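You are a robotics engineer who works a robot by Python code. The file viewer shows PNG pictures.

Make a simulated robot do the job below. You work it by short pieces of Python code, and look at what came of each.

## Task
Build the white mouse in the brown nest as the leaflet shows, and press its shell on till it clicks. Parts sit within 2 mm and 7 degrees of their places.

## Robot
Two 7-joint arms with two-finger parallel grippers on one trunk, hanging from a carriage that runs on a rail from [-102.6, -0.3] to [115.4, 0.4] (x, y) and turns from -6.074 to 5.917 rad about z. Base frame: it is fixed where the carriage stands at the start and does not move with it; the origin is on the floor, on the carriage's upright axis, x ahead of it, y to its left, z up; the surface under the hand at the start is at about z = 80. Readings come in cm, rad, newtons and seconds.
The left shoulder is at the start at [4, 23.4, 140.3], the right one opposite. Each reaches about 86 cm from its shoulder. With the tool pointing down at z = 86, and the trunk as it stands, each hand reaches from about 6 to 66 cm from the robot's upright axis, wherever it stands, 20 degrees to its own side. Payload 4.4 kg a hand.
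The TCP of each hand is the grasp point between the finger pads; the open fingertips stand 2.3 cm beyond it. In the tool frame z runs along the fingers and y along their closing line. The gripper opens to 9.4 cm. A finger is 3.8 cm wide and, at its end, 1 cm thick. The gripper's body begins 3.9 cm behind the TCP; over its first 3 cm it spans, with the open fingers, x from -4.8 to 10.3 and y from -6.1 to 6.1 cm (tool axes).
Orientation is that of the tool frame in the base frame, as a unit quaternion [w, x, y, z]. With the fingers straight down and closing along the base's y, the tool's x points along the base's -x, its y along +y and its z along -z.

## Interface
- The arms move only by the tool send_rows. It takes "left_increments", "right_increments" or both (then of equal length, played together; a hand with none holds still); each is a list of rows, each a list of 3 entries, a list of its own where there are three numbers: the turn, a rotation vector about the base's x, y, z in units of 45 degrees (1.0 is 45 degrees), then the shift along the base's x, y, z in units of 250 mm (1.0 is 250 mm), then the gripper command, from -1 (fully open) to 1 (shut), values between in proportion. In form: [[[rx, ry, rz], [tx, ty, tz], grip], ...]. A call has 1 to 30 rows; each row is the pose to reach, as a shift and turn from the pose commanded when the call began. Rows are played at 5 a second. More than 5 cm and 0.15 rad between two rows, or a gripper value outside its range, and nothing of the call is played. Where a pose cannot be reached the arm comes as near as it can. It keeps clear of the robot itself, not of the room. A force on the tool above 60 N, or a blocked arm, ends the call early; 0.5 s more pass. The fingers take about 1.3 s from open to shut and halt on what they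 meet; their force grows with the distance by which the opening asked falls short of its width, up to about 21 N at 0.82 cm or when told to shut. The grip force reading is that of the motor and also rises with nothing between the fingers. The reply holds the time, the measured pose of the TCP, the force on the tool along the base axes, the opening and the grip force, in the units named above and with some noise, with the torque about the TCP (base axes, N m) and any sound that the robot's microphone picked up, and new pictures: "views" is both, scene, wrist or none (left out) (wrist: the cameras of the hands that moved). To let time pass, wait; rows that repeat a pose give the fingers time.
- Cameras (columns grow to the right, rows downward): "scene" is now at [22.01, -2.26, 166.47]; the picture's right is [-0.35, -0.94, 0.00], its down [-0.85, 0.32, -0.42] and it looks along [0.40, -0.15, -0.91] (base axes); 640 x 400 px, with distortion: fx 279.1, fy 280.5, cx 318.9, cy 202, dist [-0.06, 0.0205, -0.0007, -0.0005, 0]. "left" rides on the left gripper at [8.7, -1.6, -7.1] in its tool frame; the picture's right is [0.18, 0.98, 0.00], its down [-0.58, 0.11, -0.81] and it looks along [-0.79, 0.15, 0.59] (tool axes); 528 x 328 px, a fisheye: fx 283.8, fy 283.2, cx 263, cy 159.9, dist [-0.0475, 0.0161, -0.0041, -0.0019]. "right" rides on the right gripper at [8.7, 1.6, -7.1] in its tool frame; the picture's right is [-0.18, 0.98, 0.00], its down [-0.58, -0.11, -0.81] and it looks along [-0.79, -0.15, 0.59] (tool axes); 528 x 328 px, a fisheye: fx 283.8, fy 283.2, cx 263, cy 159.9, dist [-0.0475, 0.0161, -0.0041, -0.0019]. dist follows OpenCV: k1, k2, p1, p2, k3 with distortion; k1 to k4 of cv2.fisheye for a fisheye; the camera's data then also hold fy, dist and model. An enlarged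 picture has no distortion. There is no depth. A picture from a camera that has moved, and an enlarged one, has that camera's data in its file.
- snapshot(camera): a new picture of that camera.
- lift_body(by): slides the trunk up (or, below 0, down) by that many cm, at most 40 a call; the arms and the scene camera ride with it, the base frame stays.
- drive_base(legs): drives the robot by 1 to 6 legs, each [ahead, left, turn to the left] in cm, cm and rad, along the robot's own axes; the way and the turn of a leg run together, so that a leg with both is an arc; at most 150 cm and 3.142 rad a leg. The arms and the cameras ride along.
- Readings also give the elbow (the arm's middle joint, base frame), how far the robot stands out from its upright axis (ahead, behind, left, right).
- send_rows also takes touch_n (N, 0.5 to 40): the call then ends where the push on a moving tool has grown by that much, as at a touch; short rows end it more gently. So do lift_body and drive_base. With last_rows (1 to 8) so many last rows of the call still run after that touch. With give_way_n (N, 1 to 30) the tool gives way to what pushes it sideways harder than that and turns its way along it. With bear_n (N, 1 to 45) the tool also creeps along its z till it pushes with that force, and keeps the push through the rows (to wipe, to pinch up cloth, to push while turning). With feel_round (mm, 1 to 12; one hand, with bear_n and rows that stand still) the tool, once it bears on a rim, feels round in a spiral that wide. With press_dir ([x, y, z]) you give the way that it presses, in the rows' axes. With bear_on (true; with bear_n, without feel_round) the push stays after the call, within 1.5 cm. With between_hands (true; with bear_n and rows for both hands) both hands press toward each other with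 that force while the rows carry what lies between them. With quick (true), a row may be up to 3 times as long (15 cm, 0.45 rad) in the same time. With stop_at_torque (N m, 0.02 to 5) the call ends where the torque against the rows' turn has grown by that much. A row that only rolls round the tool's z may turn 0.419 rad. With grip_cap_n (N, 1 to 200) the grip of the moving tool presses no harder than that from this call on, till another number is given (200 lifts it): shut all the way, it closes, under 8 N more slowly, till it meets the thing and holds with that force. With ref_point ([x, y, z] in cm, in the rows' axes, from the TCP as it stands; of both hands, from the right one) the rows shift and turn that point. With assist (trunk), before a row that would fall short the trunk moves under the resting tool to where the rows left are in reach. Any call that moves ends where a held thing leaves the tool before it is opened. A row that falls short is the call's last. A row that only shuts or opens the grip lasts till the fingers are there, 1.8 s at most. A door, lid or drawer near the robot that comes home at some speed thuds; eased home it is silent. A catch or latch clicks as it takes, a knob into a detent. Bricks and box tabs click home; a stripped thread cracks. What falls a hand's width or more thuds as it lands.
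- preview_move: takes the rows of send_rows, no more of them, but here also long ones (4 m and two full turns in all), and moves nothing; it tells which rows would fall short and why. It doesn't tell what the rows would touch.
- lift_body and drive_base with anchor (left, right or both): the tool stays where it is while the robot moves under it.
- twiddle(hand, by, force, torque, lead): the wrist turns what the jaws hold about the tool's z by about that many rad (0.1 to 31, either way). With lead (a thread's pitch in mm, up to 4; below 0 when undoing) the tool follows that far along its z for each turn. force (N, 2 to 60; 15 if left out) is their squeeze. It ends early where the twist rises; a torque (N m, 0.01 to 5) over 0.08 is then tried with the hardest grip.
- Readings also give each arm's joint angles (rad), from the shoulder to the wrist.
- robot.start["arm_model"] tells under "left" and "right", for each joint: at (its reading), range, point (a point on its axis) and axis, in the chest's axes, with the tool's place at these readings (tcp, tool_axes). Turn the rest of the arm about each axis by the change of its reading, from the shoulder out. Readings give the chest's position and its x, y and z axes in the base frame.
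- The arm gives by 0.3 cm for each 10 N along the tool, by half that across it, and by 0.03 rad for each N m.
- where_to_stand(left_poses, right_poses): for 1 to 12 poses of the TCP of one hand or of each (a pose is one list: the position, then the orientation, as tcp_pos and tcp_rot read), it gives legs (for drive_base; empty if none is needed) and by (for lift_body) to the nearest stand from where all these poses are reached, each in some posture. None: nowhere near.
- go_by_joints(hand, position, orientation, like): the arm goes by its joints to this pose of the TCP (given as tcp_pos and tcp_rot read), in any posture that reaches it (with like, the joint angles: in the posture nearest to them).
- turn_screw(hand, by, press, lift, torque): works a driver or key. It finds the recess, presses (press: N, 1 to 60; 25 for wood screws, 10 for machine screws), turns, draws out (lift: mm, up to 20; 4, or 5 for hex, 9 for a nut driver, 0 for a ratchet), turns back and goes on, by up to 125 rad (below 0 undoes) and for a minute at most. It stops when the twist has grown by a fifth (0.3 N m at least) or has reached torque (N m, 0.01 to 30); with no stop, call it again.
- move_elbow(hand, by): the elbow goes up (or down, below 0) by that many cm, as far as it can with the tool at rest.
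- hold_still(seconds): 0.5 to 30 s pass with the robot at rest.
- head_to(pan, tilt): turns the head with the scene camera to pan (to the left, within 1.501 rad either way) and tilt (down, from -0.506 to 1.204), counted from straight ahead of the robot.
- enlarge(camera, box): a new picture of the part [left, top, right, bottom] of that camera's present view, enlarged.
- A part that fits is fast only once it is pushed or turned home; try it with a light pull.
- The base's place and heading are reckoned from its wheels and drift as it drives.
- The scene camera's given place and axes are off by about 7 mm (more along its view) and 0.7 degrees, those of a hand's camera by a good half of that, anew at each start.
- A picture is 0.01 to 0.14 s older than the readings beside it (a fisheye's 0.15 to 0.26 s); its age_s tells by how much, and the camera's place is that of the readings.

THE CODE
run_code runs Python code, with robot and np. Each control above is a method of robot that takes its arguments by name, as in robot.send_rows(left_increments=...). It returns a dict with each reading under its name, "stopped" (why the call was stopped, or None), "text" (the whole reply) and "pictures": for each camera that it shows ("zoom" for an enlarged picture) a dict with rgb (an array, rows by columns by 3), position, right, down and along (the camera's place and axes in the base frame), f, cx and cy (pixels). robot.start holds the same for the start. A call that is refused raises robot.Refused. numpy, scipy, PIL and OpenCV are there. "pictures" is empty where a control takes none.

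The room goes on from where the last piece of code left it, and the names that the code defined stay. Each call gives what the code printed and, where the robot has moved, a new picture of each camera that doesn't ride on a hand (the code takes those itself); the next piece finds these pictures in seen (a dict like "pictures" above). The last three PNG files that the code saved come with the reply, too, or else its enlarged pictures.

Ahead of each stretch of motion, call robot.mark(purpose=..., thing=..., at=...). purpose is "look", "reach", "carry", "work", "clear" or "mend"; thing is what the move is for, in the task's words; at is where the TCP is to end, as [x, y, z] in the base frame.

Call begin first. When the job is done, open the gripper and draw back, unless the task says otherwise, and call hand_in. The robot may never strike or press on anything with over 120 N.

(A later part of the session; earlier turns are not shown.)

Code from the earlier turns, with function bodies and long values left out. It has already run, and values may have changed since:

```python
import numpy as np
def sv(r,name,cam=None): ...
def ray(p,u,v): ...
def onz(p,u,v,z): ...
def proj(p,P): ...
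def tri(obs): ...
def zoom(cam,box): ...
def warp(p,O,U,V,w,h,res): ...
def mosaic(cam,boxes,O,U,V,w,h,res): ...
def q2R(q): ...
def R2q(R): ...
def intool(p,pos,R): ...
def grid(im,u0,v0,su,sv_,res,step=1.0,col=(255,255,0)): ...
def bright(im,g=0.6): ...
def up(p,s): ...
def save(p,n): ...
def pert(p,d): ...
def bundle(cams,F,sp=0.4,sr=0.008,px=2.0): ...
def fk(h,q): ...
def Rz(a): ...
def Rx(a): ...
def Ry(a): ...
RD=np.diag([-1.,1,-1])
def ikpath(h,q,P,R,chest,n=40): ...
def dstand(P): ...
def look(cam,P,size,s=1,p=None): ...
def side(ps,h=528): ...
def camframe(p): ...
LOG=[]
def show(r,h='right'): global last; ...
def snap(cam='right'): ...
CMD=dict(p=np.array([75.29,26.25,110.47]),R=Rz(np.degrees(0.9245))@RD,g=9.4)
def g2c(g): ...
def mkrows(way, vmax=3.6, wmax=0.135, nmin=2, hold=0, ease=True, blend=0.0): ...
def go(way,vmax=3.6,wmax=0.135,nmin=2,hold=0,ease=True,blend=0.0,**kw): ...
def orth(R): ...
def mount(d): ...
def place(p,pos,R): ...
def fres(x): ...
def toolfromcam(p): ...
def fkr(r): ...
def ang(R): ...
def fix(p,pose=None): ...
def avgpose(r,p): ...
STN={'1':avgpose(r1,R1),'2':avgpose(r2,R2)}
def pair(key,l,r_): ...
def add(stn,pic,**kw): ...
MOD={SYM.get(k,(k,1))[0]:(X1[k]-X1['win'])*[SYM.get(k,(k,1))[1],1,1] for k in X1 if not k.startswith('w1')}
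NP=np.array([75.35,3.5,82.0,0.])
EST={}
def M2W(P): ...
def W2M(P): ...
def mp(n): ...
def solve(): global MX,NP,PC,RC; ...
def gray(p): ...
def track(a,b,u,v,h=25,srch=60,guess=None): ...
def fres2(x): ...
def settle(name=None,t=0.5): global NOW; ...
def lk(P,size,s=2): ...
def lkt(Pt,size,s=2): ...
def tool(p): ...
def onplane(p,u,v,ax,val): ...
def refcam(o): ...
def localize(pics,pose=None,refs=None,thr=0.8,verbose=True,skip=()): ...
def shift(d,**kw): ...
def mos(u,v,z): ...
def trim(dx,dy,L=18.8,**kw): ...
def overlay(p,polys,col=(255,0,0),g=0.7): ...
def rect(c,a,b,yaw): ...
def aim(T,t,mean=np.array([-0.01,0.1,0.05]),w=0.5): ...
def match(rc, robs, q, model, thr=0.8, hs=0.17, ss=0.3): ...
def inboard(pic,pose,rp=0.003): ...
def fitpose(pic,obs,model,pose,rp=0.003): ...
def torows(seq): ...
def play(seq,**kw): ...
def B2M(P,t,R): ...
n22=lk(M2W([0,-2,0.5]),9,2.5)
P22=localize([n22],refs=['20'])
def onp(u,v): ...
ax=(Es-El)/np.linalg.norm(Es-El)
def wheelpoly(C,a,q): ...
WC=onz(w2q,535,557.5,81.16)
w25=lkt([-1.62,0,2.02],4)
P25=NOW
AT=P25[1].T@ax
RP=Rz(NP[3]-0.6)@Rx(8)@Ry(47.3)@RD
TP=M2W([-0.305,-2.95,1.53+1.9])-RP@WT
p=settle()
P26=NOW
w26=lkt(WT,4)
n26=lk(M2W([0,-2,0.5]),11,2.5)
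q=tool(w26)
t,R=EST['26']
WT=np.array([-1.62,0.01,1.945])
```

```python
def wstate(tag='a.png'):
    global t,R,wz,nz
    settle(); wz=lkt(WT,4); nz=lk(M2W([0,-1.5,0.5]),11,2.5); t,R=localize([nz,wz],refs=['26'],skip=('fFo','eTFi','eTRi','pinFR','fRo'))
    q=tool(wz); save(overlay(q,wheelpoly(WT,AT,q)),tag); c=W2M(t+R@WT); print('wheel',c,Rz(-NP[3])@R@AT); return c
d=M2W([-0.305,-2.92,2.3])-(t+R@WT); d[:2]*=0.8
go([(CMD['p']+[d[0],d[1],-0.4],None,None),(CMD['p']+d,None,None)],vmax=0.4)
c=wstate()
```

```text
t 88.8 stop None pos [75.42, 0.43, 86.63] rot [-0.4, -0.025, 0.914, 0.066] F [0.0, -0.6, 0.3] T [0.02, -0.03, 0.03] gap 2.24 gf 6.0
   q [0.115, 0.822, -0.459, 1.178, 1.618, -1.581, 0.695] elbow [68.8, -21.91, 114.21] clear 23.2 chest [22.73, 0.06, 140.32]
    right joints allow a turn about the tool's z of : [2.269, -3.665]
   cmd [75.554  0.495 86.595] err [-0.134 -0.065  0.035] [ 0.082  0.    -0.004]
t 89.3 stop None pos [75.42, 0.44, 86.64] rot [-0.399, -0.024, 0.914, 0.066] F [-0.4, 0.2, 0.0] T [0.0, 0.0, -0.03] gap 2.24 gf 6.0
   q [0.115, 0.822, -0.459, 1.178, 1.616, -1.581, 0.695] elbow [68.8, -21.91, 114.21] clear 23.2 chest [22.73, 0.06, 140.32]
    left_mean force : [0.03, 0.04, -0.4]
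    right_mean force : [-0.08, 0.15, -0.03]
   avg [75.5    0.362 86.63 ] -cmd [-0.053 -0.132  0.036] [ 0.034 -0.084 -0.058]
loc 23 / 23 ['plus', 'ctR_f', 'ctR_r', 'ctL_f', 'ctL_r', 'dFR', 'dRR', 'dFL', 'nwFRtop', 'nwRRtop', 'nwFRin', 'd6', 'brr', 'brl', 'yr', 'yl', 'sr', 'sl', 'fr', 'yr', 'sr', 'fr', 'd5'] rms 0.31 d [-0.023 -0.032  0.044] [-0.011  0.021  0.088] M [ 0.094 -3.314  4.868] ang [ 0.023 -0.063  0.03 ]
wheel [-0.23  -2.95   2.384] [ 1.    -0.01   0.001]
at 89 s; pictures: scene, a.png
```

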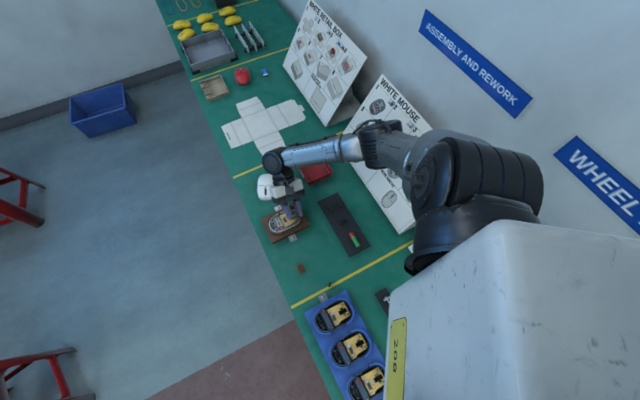

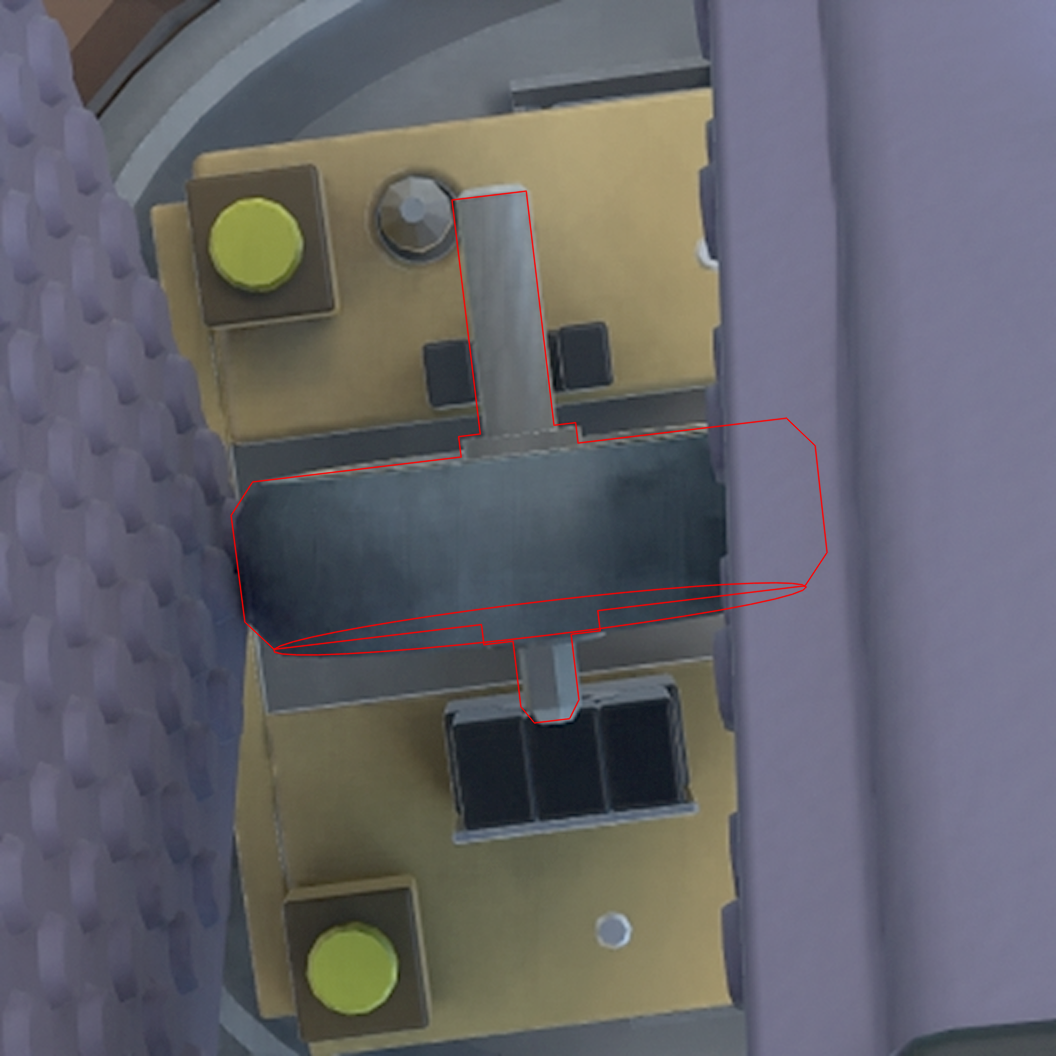

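```python
shift([-0.09,0.02,-0.22],nmin=2)
c=wstate()
```

```text
t 90.1 stop None pos [75.43, 0.47, 86.35] rot [-0.399, -0.026, 0.914, 0.066] F [0.7, -0.4, -0.3] T [0.01, 0.01, 0.02] gap 2.24 gf 6.3
   q [0.115, 0.817, -0.461, 1.173, 1.614, -1.58, 0.691] elbow [68.53, -21.95, 114.09] clear 23.1 chest [22.72, 0.06, 140.32]
    right joints allow a turn about the tool's z of : [2.269, -3.665]
   cmd [75.464  0.515 86.375] err [-0.034 -0.045 -0.025] [ 0.131 -0.112  0.094]
t 90.6 stop None pos [75.43, 0.46, 86.35] rot [-0.399, -0.025, 0.914, 0.066] F [0.4, 0.2, -0.3] T [-0.02, 0.01, -0.01] gap 2.24 gf 6.7
   q [0.115, 0.817, -0.461, 1.173, 1.614, -1.58, 0.691] elbow [68.53, -21.95, 114.09] clear 23.1 chest [22.73, 0.06, 140.32]
    left_mean force : [-0.15, 0.42, 0.05]
    right_mean force : [-0.19, 0.3, 0.0]
   avg [75.4    0.385 86.404] -cmd [-0.064 -0.129  0.029] [ 0.091 -0.009  0.007]
loc 21 / 21 ['plus', 'ctR_f', 'ctR_r', 'ctL_f', 'ctL_r', 'dFR', 'dRR', 'dFL', 'nwFRtop', 'nwRRtop', 'nwFRin', 'd6', 'brr', 'brl', 'yr', 'yl', 'sl', 'fr', 'd5', 'yr', 'fr'] rms 0.29 d [-0.004 -0.037  0.059] [-0.012 -0.013  0.046] M [ 0.012 -3.295  4.656] ang [ 0.079 -0.022  0.052]
wheel [-0.314 -2.93   2.172] [ 1.    -0.009  0.001]
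at 91 s; pictures: scene, a.png
```

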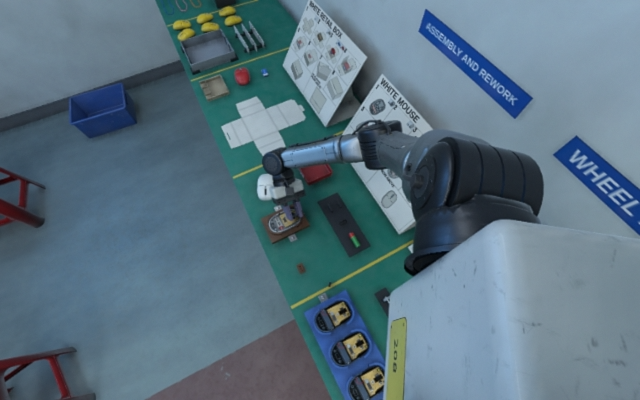

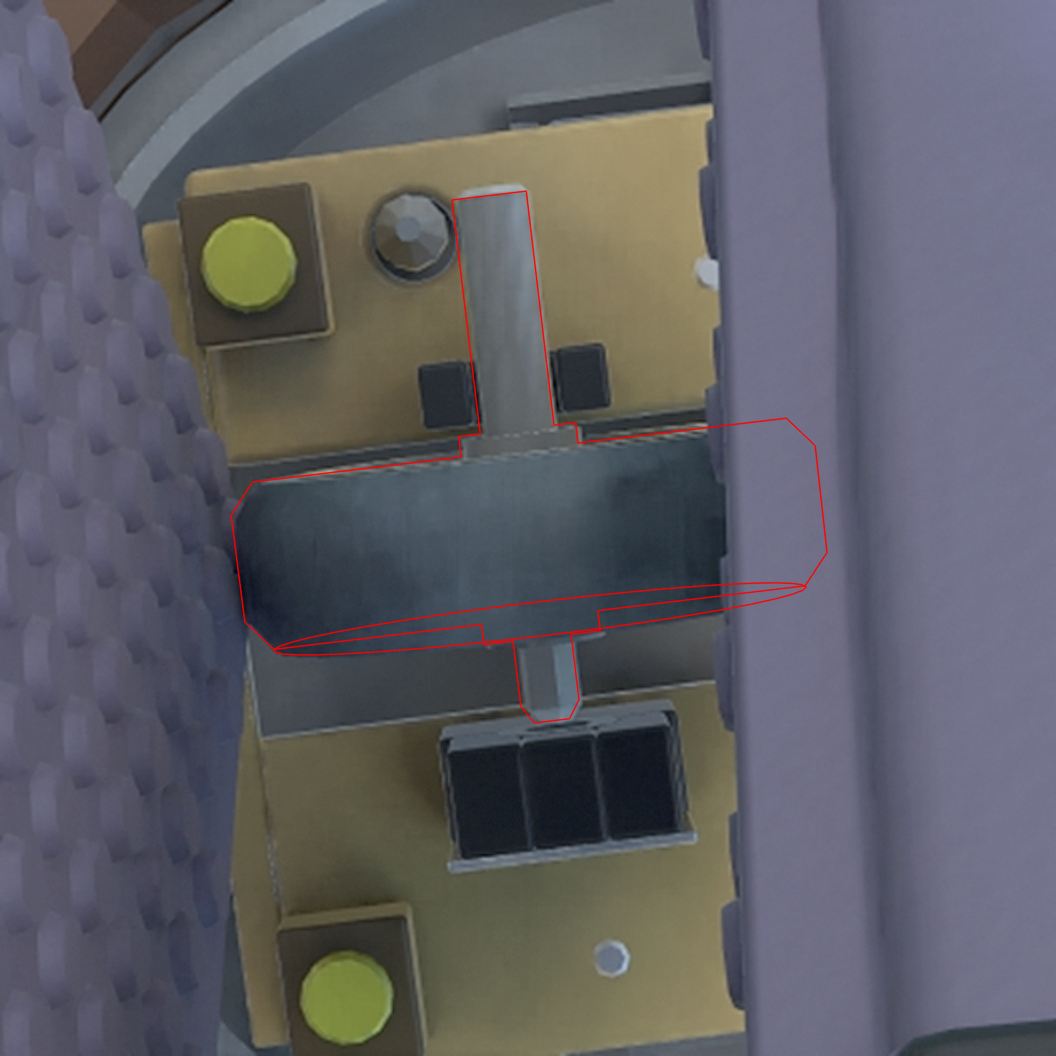

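```python
shift([0.005,0.0,-0.65],nmin=5,ease=False)
c=wstate()
```

```text
t 91.8 stop None pos [75.39, 0.4, 85.78] rot [-0.4, -0.025, 0.914, 0.066] F [-0.1, 0.2, 2.2] T [0.01, 0.04, 0.02] gap 2.24 gf 6.5
   q [0.126, 0.803, -0.468, 1.147, 1.606, -1.578, 0.675] elbow [68.19, -21.62, 113.79] clear 23.2 chest [22.73, 0.05, 140.31]
    right joints allow a turn about the tool's z of : [2.269, -3.665]
   cmd [75.469  0.515 85.725] err [-0.079 -0.115  0.055] [ 0.082  0.    -0.004]
t 92.3 stop None pos [75.39, 0.41, 85.77] rot [-0.4, -0.025, 0.914, 0.066] F [0.3, -0.3, 1.1] T [0.02, 0.04, 0.03] gap 2.24 gf 6.5
   q [0.126, 0.803, -0.468, 1.147, 1.606, -1.578, 0.675] elbow [68.19, -21.62, 113.79] clear 23.2 chest [22.74, 0.05, 140.32]
    left_mean force : [0.0, -0.2, 0.2]
    right_mean force : [-0.27, -0.49, 2.37]
   avg [75.375  0.457 85.785] -cmd [-0.094 -0.058  0.06 ] [0.111 0.022 0.066]
loc 13 / 19 ['plus', 'ctR_f', 'ctR_r', 'ctL_f', 'ctL_r', 'dFR', 'dRR', 'dFL', 'yr', 'yl', 'fr', 'yr', 'fr'] rms 1.24 d [ 0.024 -0.054  0.107] [0.005 0.179 0.364] M [ 0.016 -3.241  4.085] ang [0.116 0.201 0.43 ]
wheel [-0.323 -2.876  1.603] [ 1.    -0.003 -0.003]
at 92 s; pictures: scene, a.png
```

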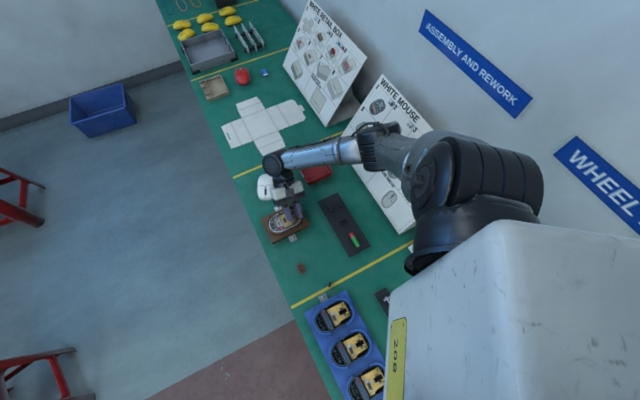

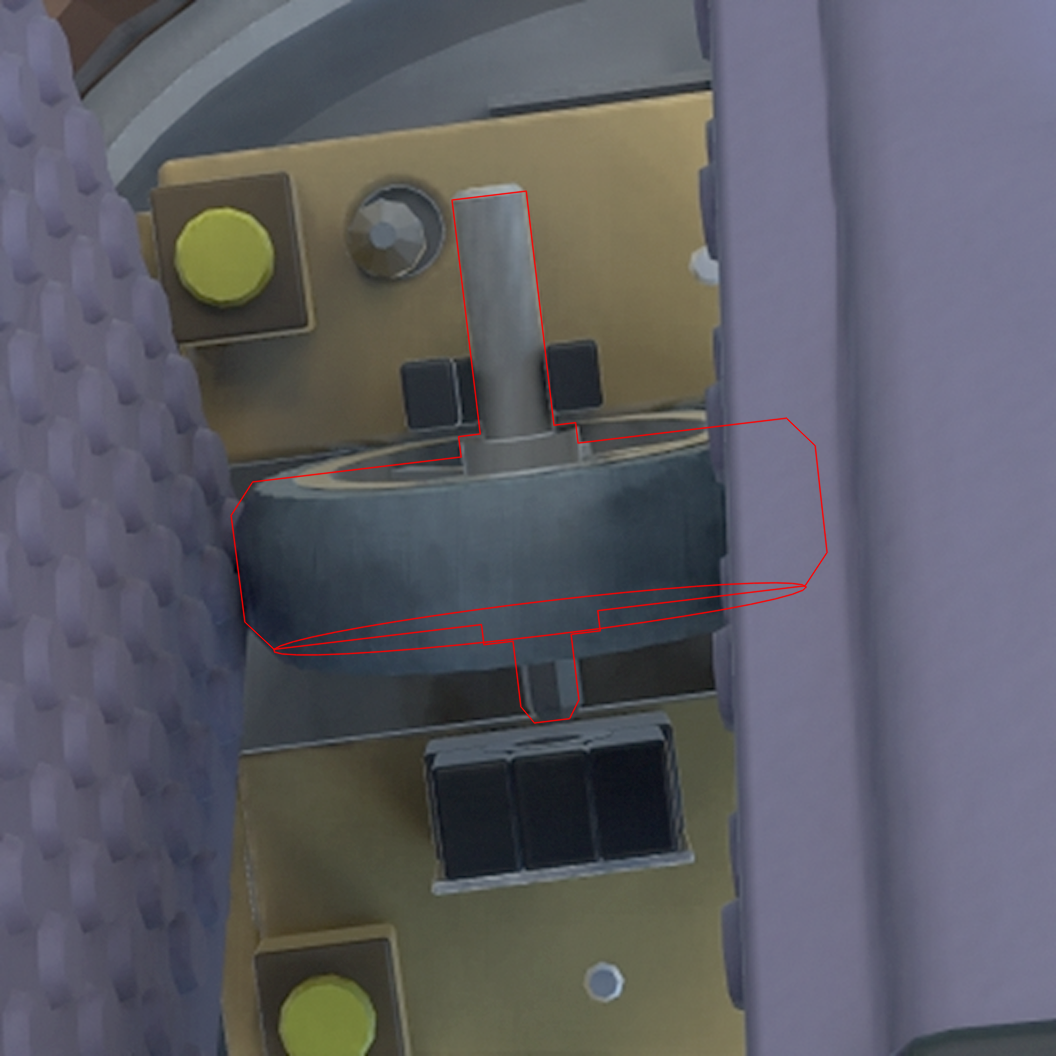

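```python
BOARDPTS=('fFo','eTFi','eTRi','fRo','d6','brr','brl','yr','yl','sl','sr','fr','d5')
t,R=localize([nz,wz],refs=['26'],skip=BOARDPTS+('pinFR',)); print(W2M(t+R@WT)); zc=W2M(t+R@WT)[2]
AT0=AT.copy(); AT=R.T@Ry(4.7)@R@AT0
def wstate(tag='a.png'):
    global t,R,wz,nz
    settle(); wz=lkt(WT,4); nz=lk(M2W([0,-1.0,0.5]),11,2.5); t,R=localize([nz,wz],refs=['26'],skip=BOARDPTS+('pinFR',))
    q=tool(wz); save(overlay(q,wheelpoly(WT,AT,q)),tag); c=W2M(t+R@WT); print('wheel',c,Rz(-NP[3])@R@AT,'tip',W2M(t+R@(WT+.74*AT))); return c
shift([0.02,-0.03,0.15],nmin=1)
c=wstate()
```

```text
loc 11 / 11 ['plus', 'ctR_f', 'ctR_r', 'ctL_f', 'ctL_r', 'dFR', 'dRR', 'dFL', 'nwFRtop', 'nwRRtop', 'nwFRin'] rms 0.48 d [-0.028 -0.015  0.018] [ 0.014  0.02  -0.02 ] M [-0.037 -3.201  3.996] ang [0.126 0.042 0.046]
[-0.366 -2.834  1.513]
t 92.9 stop None pos [75.33, 0.46, 85.91] rot [-0.399, -0.026, 0.914, 0.066] F [-0.2, 0.0, -0.4] T [-0.03, -0.02, -0.01] gap 2.24 gf 5.9
   q [0.126, 0.806, -0.466, 1.148, 1.607, -1.578, 0.677] elbow [68.51, -21.31, 114.07] clear 23.6 chest [22.73, 0.05, 140.31]
    right joints allow a turn about the tool's z of : [2.269, -3.665]
   cmd [75.489  0.485 85.875] err [-0.159 -0.025  0.035] [ 0.131 -0.112  0.094]
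t 93.4 stop None pos [75.33, 0.45, 85.92] rot [-0.399, -0.026, 0.914, 0.066] F [0.0, -1.1, -0.3] T [0.0, 0.0, 0.01] gap 2.24 gf 6.5
   q [0.124, 0.806, -0.466, 1.148, 1.607, -1.578, 0.677] elbow [68.51, -21.31, 114.07] clear 23.6 chest [22.73, 0.06, 140.32]
    left_mean force : [-0.38, 0.51, 0.03]
    right_mean force : [-0.52, 0.05, 0.13]
   avg [75.41   0.382 85.914] -cmd [-0.079 -0.103  0.039] [ 0.095 -0.046 -0.001]
loc 11 / 11 ['plus', 'ctR_f', 'ctR_r', 'ctL_f', 'ctL_r', 'dFR', 'dRR', 'dFL', 'nwFRtop', 'nwRRtop', 'nwFRin'] rms 0.48 d [ 0.007  0.023 -0.005] [-0.017 -0.003  0.017] M [ 0.034 -3.238  4.102] ang [ 0.078 -0.049  0.016]
wheel [-0.291 -2.873  1.618] [ 0.997 -0.01  -0.081] tip [ 0.446 -2.88   1.558]
at 93 s; pictures: scene, a.png
```

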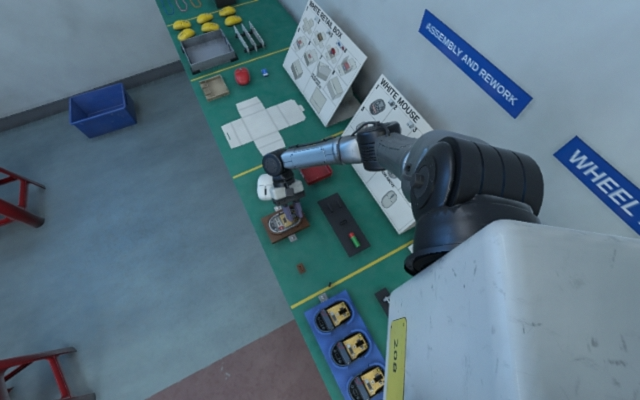

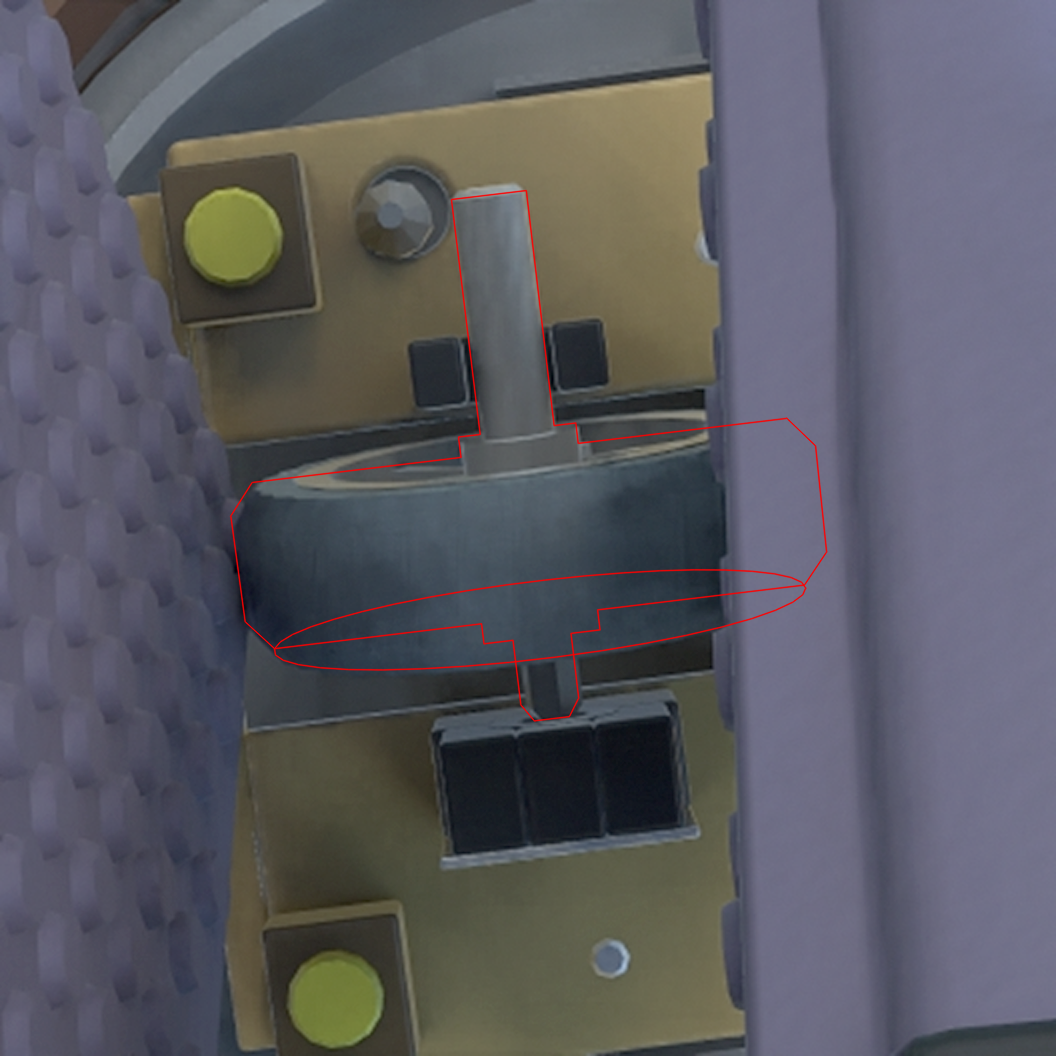

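```python
robot.mark(purpose='work',thing='wheel',at=list(CMD['p']+[0.3,0,0]))
wprev=wz
shift([0.17,0,0],nmin=2,ease=False)
c=wstate()
```

```text
t 94.3 stop None pos [75.59, 0.35, 85.9] rot [-0.4, -0.024, 0.914, 0.067] F [0.6, 0.4, -0.1] T [0.02, 0.01, -0.02] gap 2.24 gf 6.2
   q [0.127, 0.806, -0.466, 1.145, 1.607, -1.58, 0.674] elbow [68.62, -21.76, 113.86] clear 23.1 chest [22.73, 0.05, 140.32]
    right joints allow a turn about the tool's z of : [2.269, -3.665]
   cmd [75.659  0.485 85.875] err [-0.069 -0.135  0.025] [ 0.141  0.011 -0.154]
t 94.8 stop None pos [75.57, 0.35, 85.89] rot [-0.4, -0.024, 0.914, 0.067] F [-0.4, -0.2, -0.2] T [-0.02, 0.0, -0.03] gap 2.24 gf 6.4
   q [0.127, 0.806, -0.466, 1.145, 1.607, -1.58, 0.674] elbow [68.62, -21.76, 113.86] clear 23.1 chest [22.73, 0.06, 140.32]
    left_mean force : [0.19, 0.06, 0.08]
    right_mean force : [0.14, 0.12, 0.04]
   avg [75.531  0.41  85.95 ] -cmd [-0.127 -0.074  0.075] [ 0.135  0.012 -0.063]
loc 11 / 11 ['plus', 'ctR_f', 'ctR_r', 'ctL_f', 'ctL_r', 'dFR', 'dRR', 'dFL', 'nwFRtop', 'nwRRtop', 'nwFRin'] rms 0.46 d [ 0.03  -0.042 -0.002] [-0.009 -0.029  0.072] M [ 0.178 -3.275  4.141] ang [ 0.126 -0.017  0.009]
wheel [-0.149 -2.907  1.658] [ 0.997 -0.01  -0.081] tip [ 0.589 -2.915  1.598]
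at 95 s; pictures: scene, a.png
```

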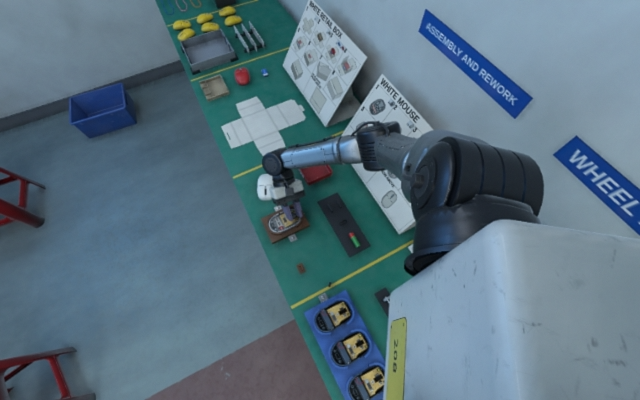

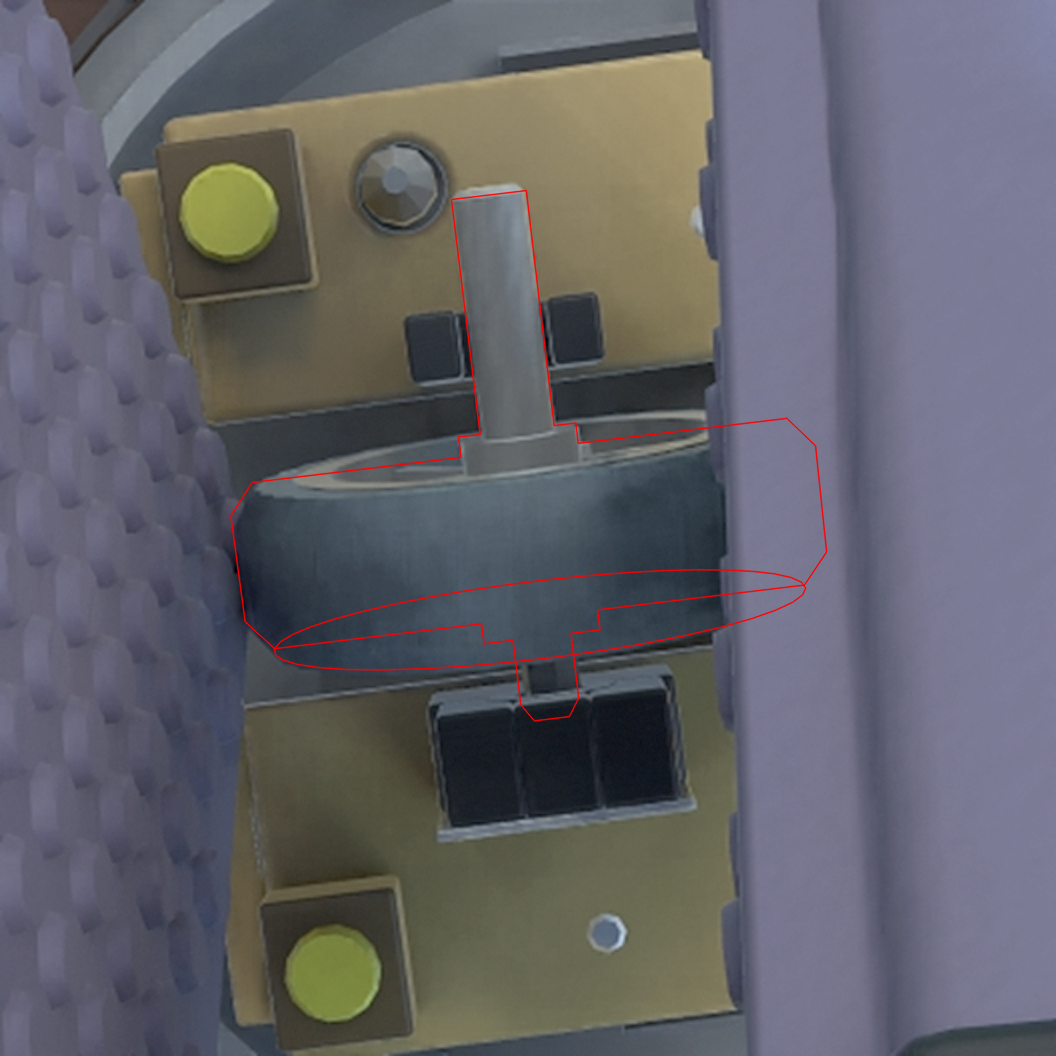

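```python
shift([0.17,0,-0.02],nmin=2,ease=False)
c=wstate()
```

```text
t 95.4 stop None pos [75.77, 0.36, 86.0] rot [-0.4, -0.024, 0.914, 0.067] F [-2.0, 0.5, -0.1] T [-0.03, 0.07, -0.01] gap 2.24 gf 6.7
   q [0.133, 0.805, -0.466, 1.136, 1.606, -1.583, 0.672] elbow [68.72, -21.33, 113.85] clear 23.5 chest [22.73, 0.06, 140.32]
    right joints allow a turn about the tool's z of : [2.269, -3.665]
   cmd [75.829  0.485 85.855] err [-0.059 -0.125  0.145] [ 0.141  0.011 -0.154]
t 95.9 stop None pos [75.78, 0.36, 86.0] rot [-0.4, -0.024, 0.914, 0.067] F [-1.6, 0.1, 0.9] T [0.0, 0.02, 0.02] gap 2.24 gf 6.3
   q [0.133, 0.805, -0.468, 1.136, 1.606, -1.585, 0.67] elbow [68.72, -21.33, 113.85] clear 23.5 chest [22.72, 0.05, 140.32]
    left_mean force : [0.06, -0.25, 0.14]
    right_mean force : [-1.13, -0.34, 1.02]
   avg [75.746  0.403 85.928] -cmd [-0.083 -0.081  0.073] [ 0.05   0.019 -0.031]
loc 9 / 11 ['plus', 'ctR_f', 'ctR_r', 'ctL_f', 'ctL_r', 'dFR', 'dRR', 'dFL', 'nwRRtop'] rms 0.43 d [-0.069  0.008  0.024] [-0.017  0.017 -0.093] M [ 0.293 -3.232  4.145] ang [ 0.034  0.035 -0.123]
wheel [-0.035 -2.868  1.661] [ 0.997 -0.013 -0.082] tip [ 0.702 -2.877  1.6  ]
at 96 s; pictures: scene, a.png
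```

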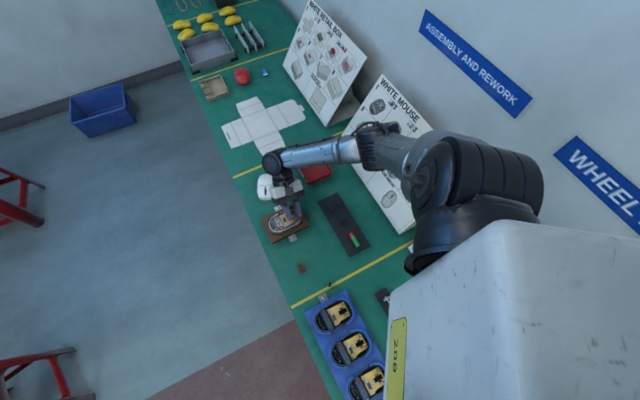

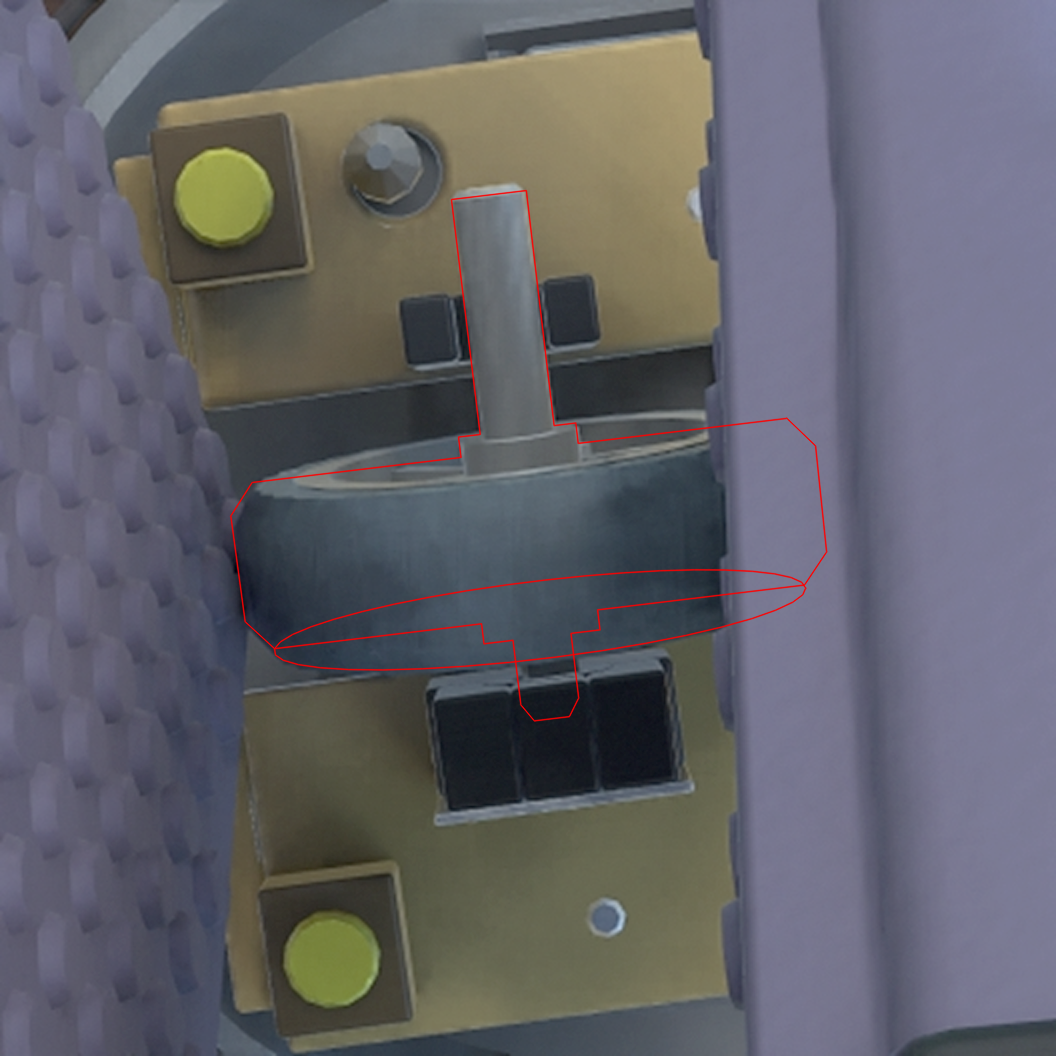

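```python
shift([0.14,-0.02,0.02],nmin=2,ease=False)
c=wstate(); print(LOG[-2]['text'][-300:])
```

```text
t 96.6 stop None pos [75.79, 0.34, 85.97] rot [-0.401, -0.025, 0.914, 0.067] F [-1.6, -0.3, 0.8] T [-0.01, 0.03, 0.03] gap 2.24 gf 6.0
   q [0.134, 0.805, -0.468, 1.133, 1.607, -1.585, 0.667] elbow [68.72, -21.33, 113.85] clear 23.5 chest [22.71, 0.06, 140.32]
    right joints allow a turn about the tool's z of : [2.269, -3.665]
   cmd [75.969  0.465 85.875] err [-0.179 -0.125  0.095] [ 0.184  0.108 -0.042]
t 97.1 stop None pos [75.8, 0.34, 85.97] rot [-0.4, -0.025, 0.914, 0.067] F [-2.3, 1.1, 1.8] T [0.01, 0.07, -0.02] gap 2.24 gf 6.2
   q [0.134, 0.805, -0.466, 1.133, 1.607, -1.585, 0.667] elbow [68.72, -21.33, 113.85] clear 23.5 chest [22.71, 0.06, 140.32]
    left_mean force : [-0.17, -0.1, 0.07]
    right_mean force : [-2.15, 0.45, 1.12]
   avg [75.791  0.397 85.912] -cmd [-0.177 -0.068  0.038] [ 0.138  0.025 -0.023]
loc 11 / 11 ['plus', 'ctR_f', 'ctR_r', 'ctL_f', 'ctL_r', 'dFR', 'dRR', 'dFL', 'nwFRtop', 'nwRRtop', 'nwFRin'] rms 0.70 d [-0.077 -0.01  -0.025] [0.067 0.068 0.013] M [ 0.331 -3.258  4.081] ang [ 0.205  0.094 -0.01 ]
wheel [-0.    -2.886  1.599] [ 0.996 -0.01  -0.083] tip [ 0.737 -2.894  1.537]
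l's z of: [2.269, -3.665]
trunk travel left (down, up): [-54.0, 23.0]
robot x, y, heading: [22.54, 0.21, 0.925]
stands out: [62.0, 9.4, 46.9, 58.8]
chest position: [22.71, 0.06, 140.32]
chest axes: [[0.6018, 0.7986, -0.0001], [-0.7986, 0.6018, 0.0002], [0.0002, 0.0, 1.0]]
head pan, tilt: [-1.4, 1.1]
at 97 s; pictures: scene, a.png
```

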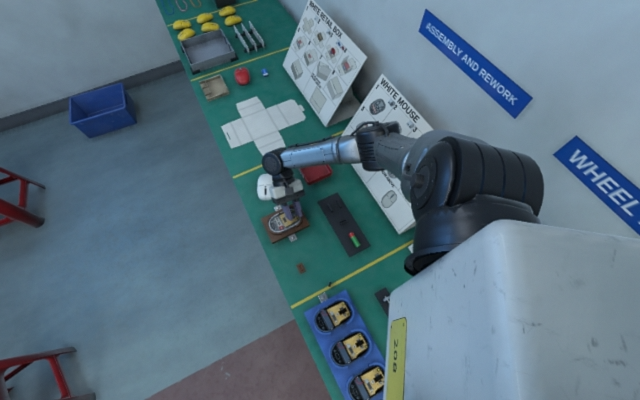

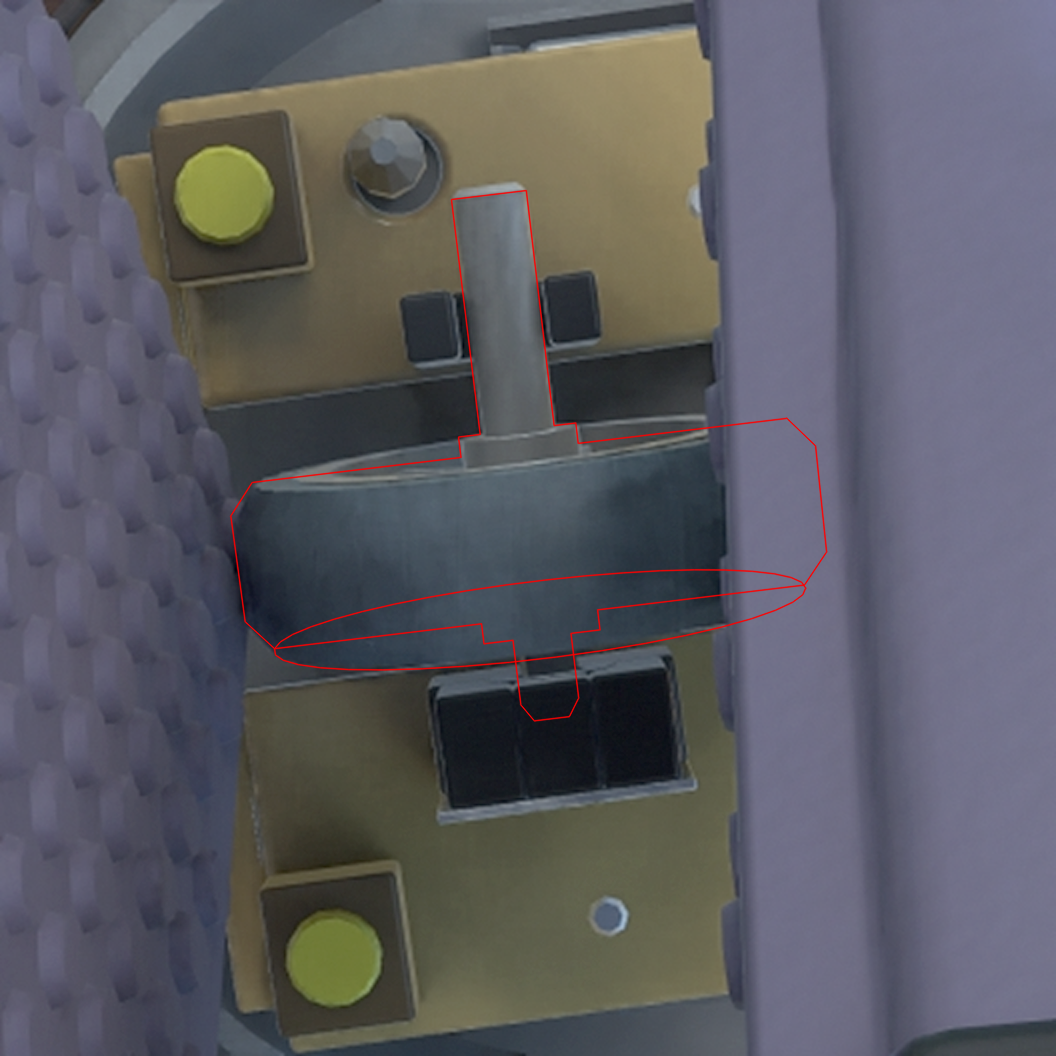

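```python
shift([0.2,0,-0.02],nmin=3,ease=False)
c=wstate()
```

```text
t 97.8 stop None pos [75.77, 0.41, 85.94] rot [-0.402, -0.025, 0.913, 0.066] F [-5.8, 1.2, 4.4] T [-0.01, 0.14, 0.03] gap 2.24 gf 6.9
   q [0.138, 0.803, -0.468, 1.126, 1.607, -1.59, 0.663] elbow [68.32, -21.6, 114.16] clear 23.4 chest [22.67, 0.1, 140.25]
    right joints allow a turn about the tool's z of : [2.269, -3.665]
   cmd [76.169  0.465 85.855] err [-0.399 -0.055  0.085] [0.084 0.256 0.014]
t 98.3 stop None pos [75.82, 0.41, 85.93] rot [-0.402, -0.026, 0.913, 0.067] F [-5.1, 0.4, 3.0] T [0.04, 0.09, 0.01] gap 2.24 gf 6.7
   q [0.14, 0.803, -0.468, 1.124, 1.607, -1.59, 0.661] elbow [68.32, -21.6, 114.16] clear 23.4 chest [22.68, 0.1, 140.25]
    left_mean force : [-0.3, -0.18, -0.04]
    right_mean force : [-5.05, 0.65, 2.9]
   avg [75.834  0.375 85.893] -cmd [-0.335 -0.09   0.038] [0.203 0.245 0.082]
loc 10 / 11 ['plus', 'ctR_f', 'ctR_r', 'ctL_f', 'ctL_r', 'dFR', 'dRR', 'dFL', 'nwRRtop', 'nwFRin'] rms 0.73 d [-0.047  0.007 -0.014] [ 0.034  0.06  -0.049] M [ 0.403 -3.262  4.072] ang [0.236 0.305 0.034]
wheel [ 0.063 -2.889  1.592] [ 0.996 -0.01  -0.087] tip [ 0.8   -2.896  1.527]
at 98 s; pictures: scene, a.png
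```

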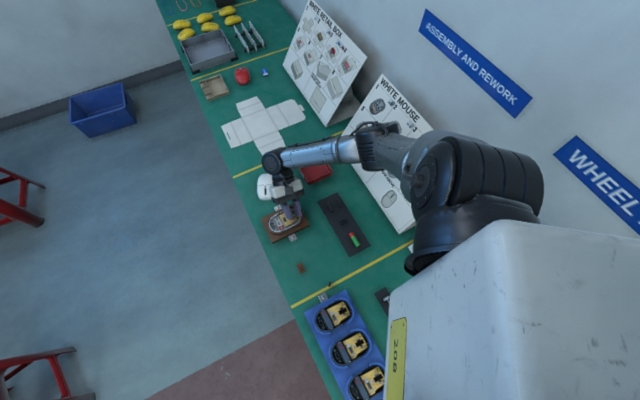

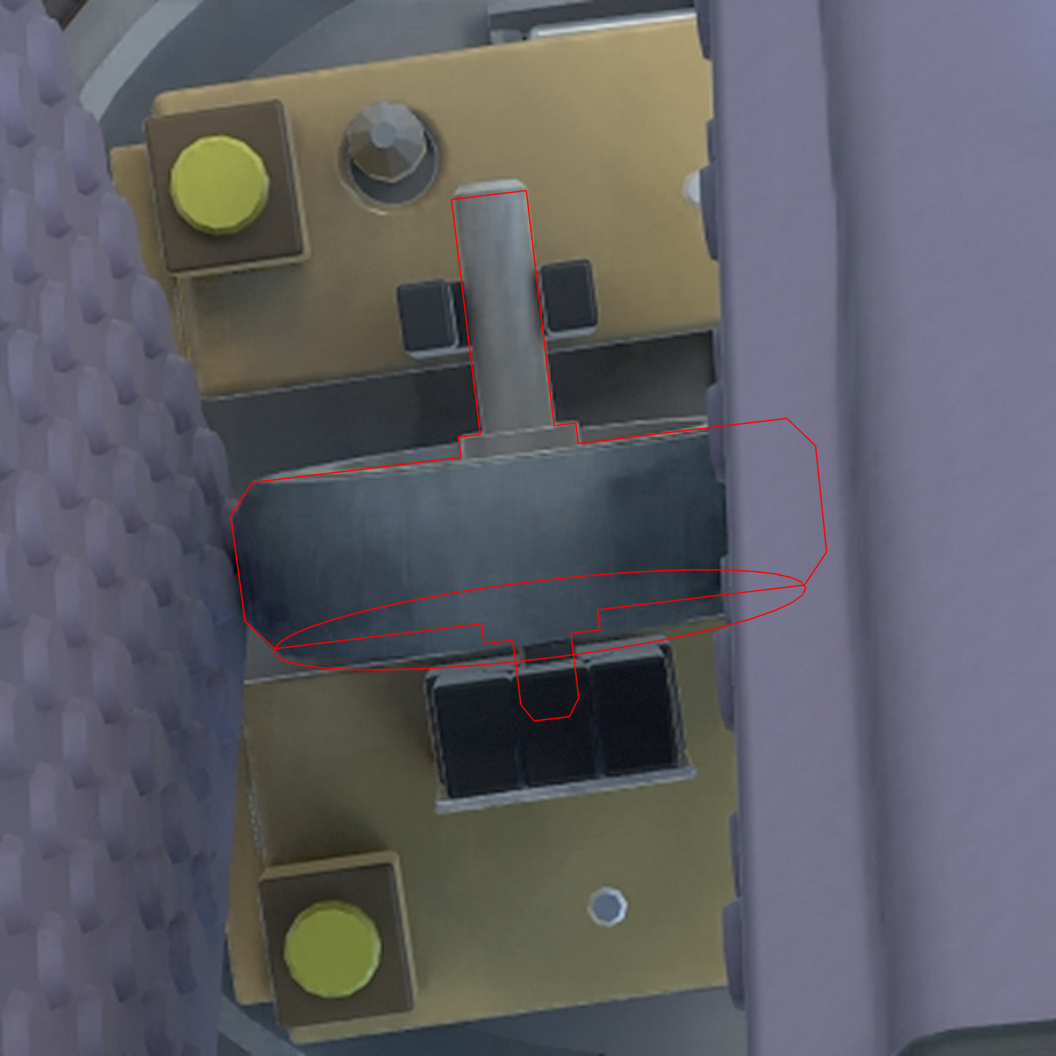

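```python
AT=AT0.copy()
shift([0.17,0,0.0],nmin=3,ease=False)
c=wstate()
```

```text
t 99.0 stop None pos [75.95, 0.47, 85.8] rot [-0.404, -0.027, 0.912, 0.066] F [-6.2, -0.4, 3.8] T [0.03, 0.2, 0.04] gap 2.26 gf 6.6
   q [0.143, 0.801, -0.469, 1.114, 1.607, -1.595, 0.654] elbow [68.63, -21.18, 113.78] clear 23.6 chest [22.64, 0.11, 140.25]
    right joints allow a turn about the tool's z of : [2.269, -3.665]
   cmd [76.339  0.465 85.855] err [-0.389  0.005 -0.055] [0.178 0.496 0.241]
t 99.5 stop None pos [75.98, 0.47, 85.79] rot [-0.404, -0.026, 0.912, 0.065] F [-6.2, -0.5, 3.1] T [0.0, 0.17, 0.01] gap 2.23 gf 6.7
   q [0.145, 0.799, -0.469, 1.112, 1.607, -1.595, 0.654] elbow [68.63, -21.18, 113.78] clear 23.6 chest [22.66, 0.1, 140.25]
    left_mean force : [0.51, -0.65, 0.16]
    right_mean force : [-6.91, 0.29, 3.1]
   avg [75.931  0.446 85.789] -cmd [-0.407 -0.018 -0.066] [0.123 0.482 0.123]
loc 9 / 11 ['plus', 'ctR_f', 'ctR_r', 'ctL_f', 'ctL_r', 'dFR', 'dRR', 'dFL', 'nwRRtop'] rms 0.43 d [-0.054 -0.072  0.062] [ 0.011  0.035 -0.116] M [ 0.494 -3.271  4.044] ang [0.135 0.517 0.007]
wheel [ 0.145 -2.902  1.564] [ 1.    -0.01  -0.009] tip [ 0.885 -2.91   1.558]
at 100 s; pictures: scene, a.png
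```

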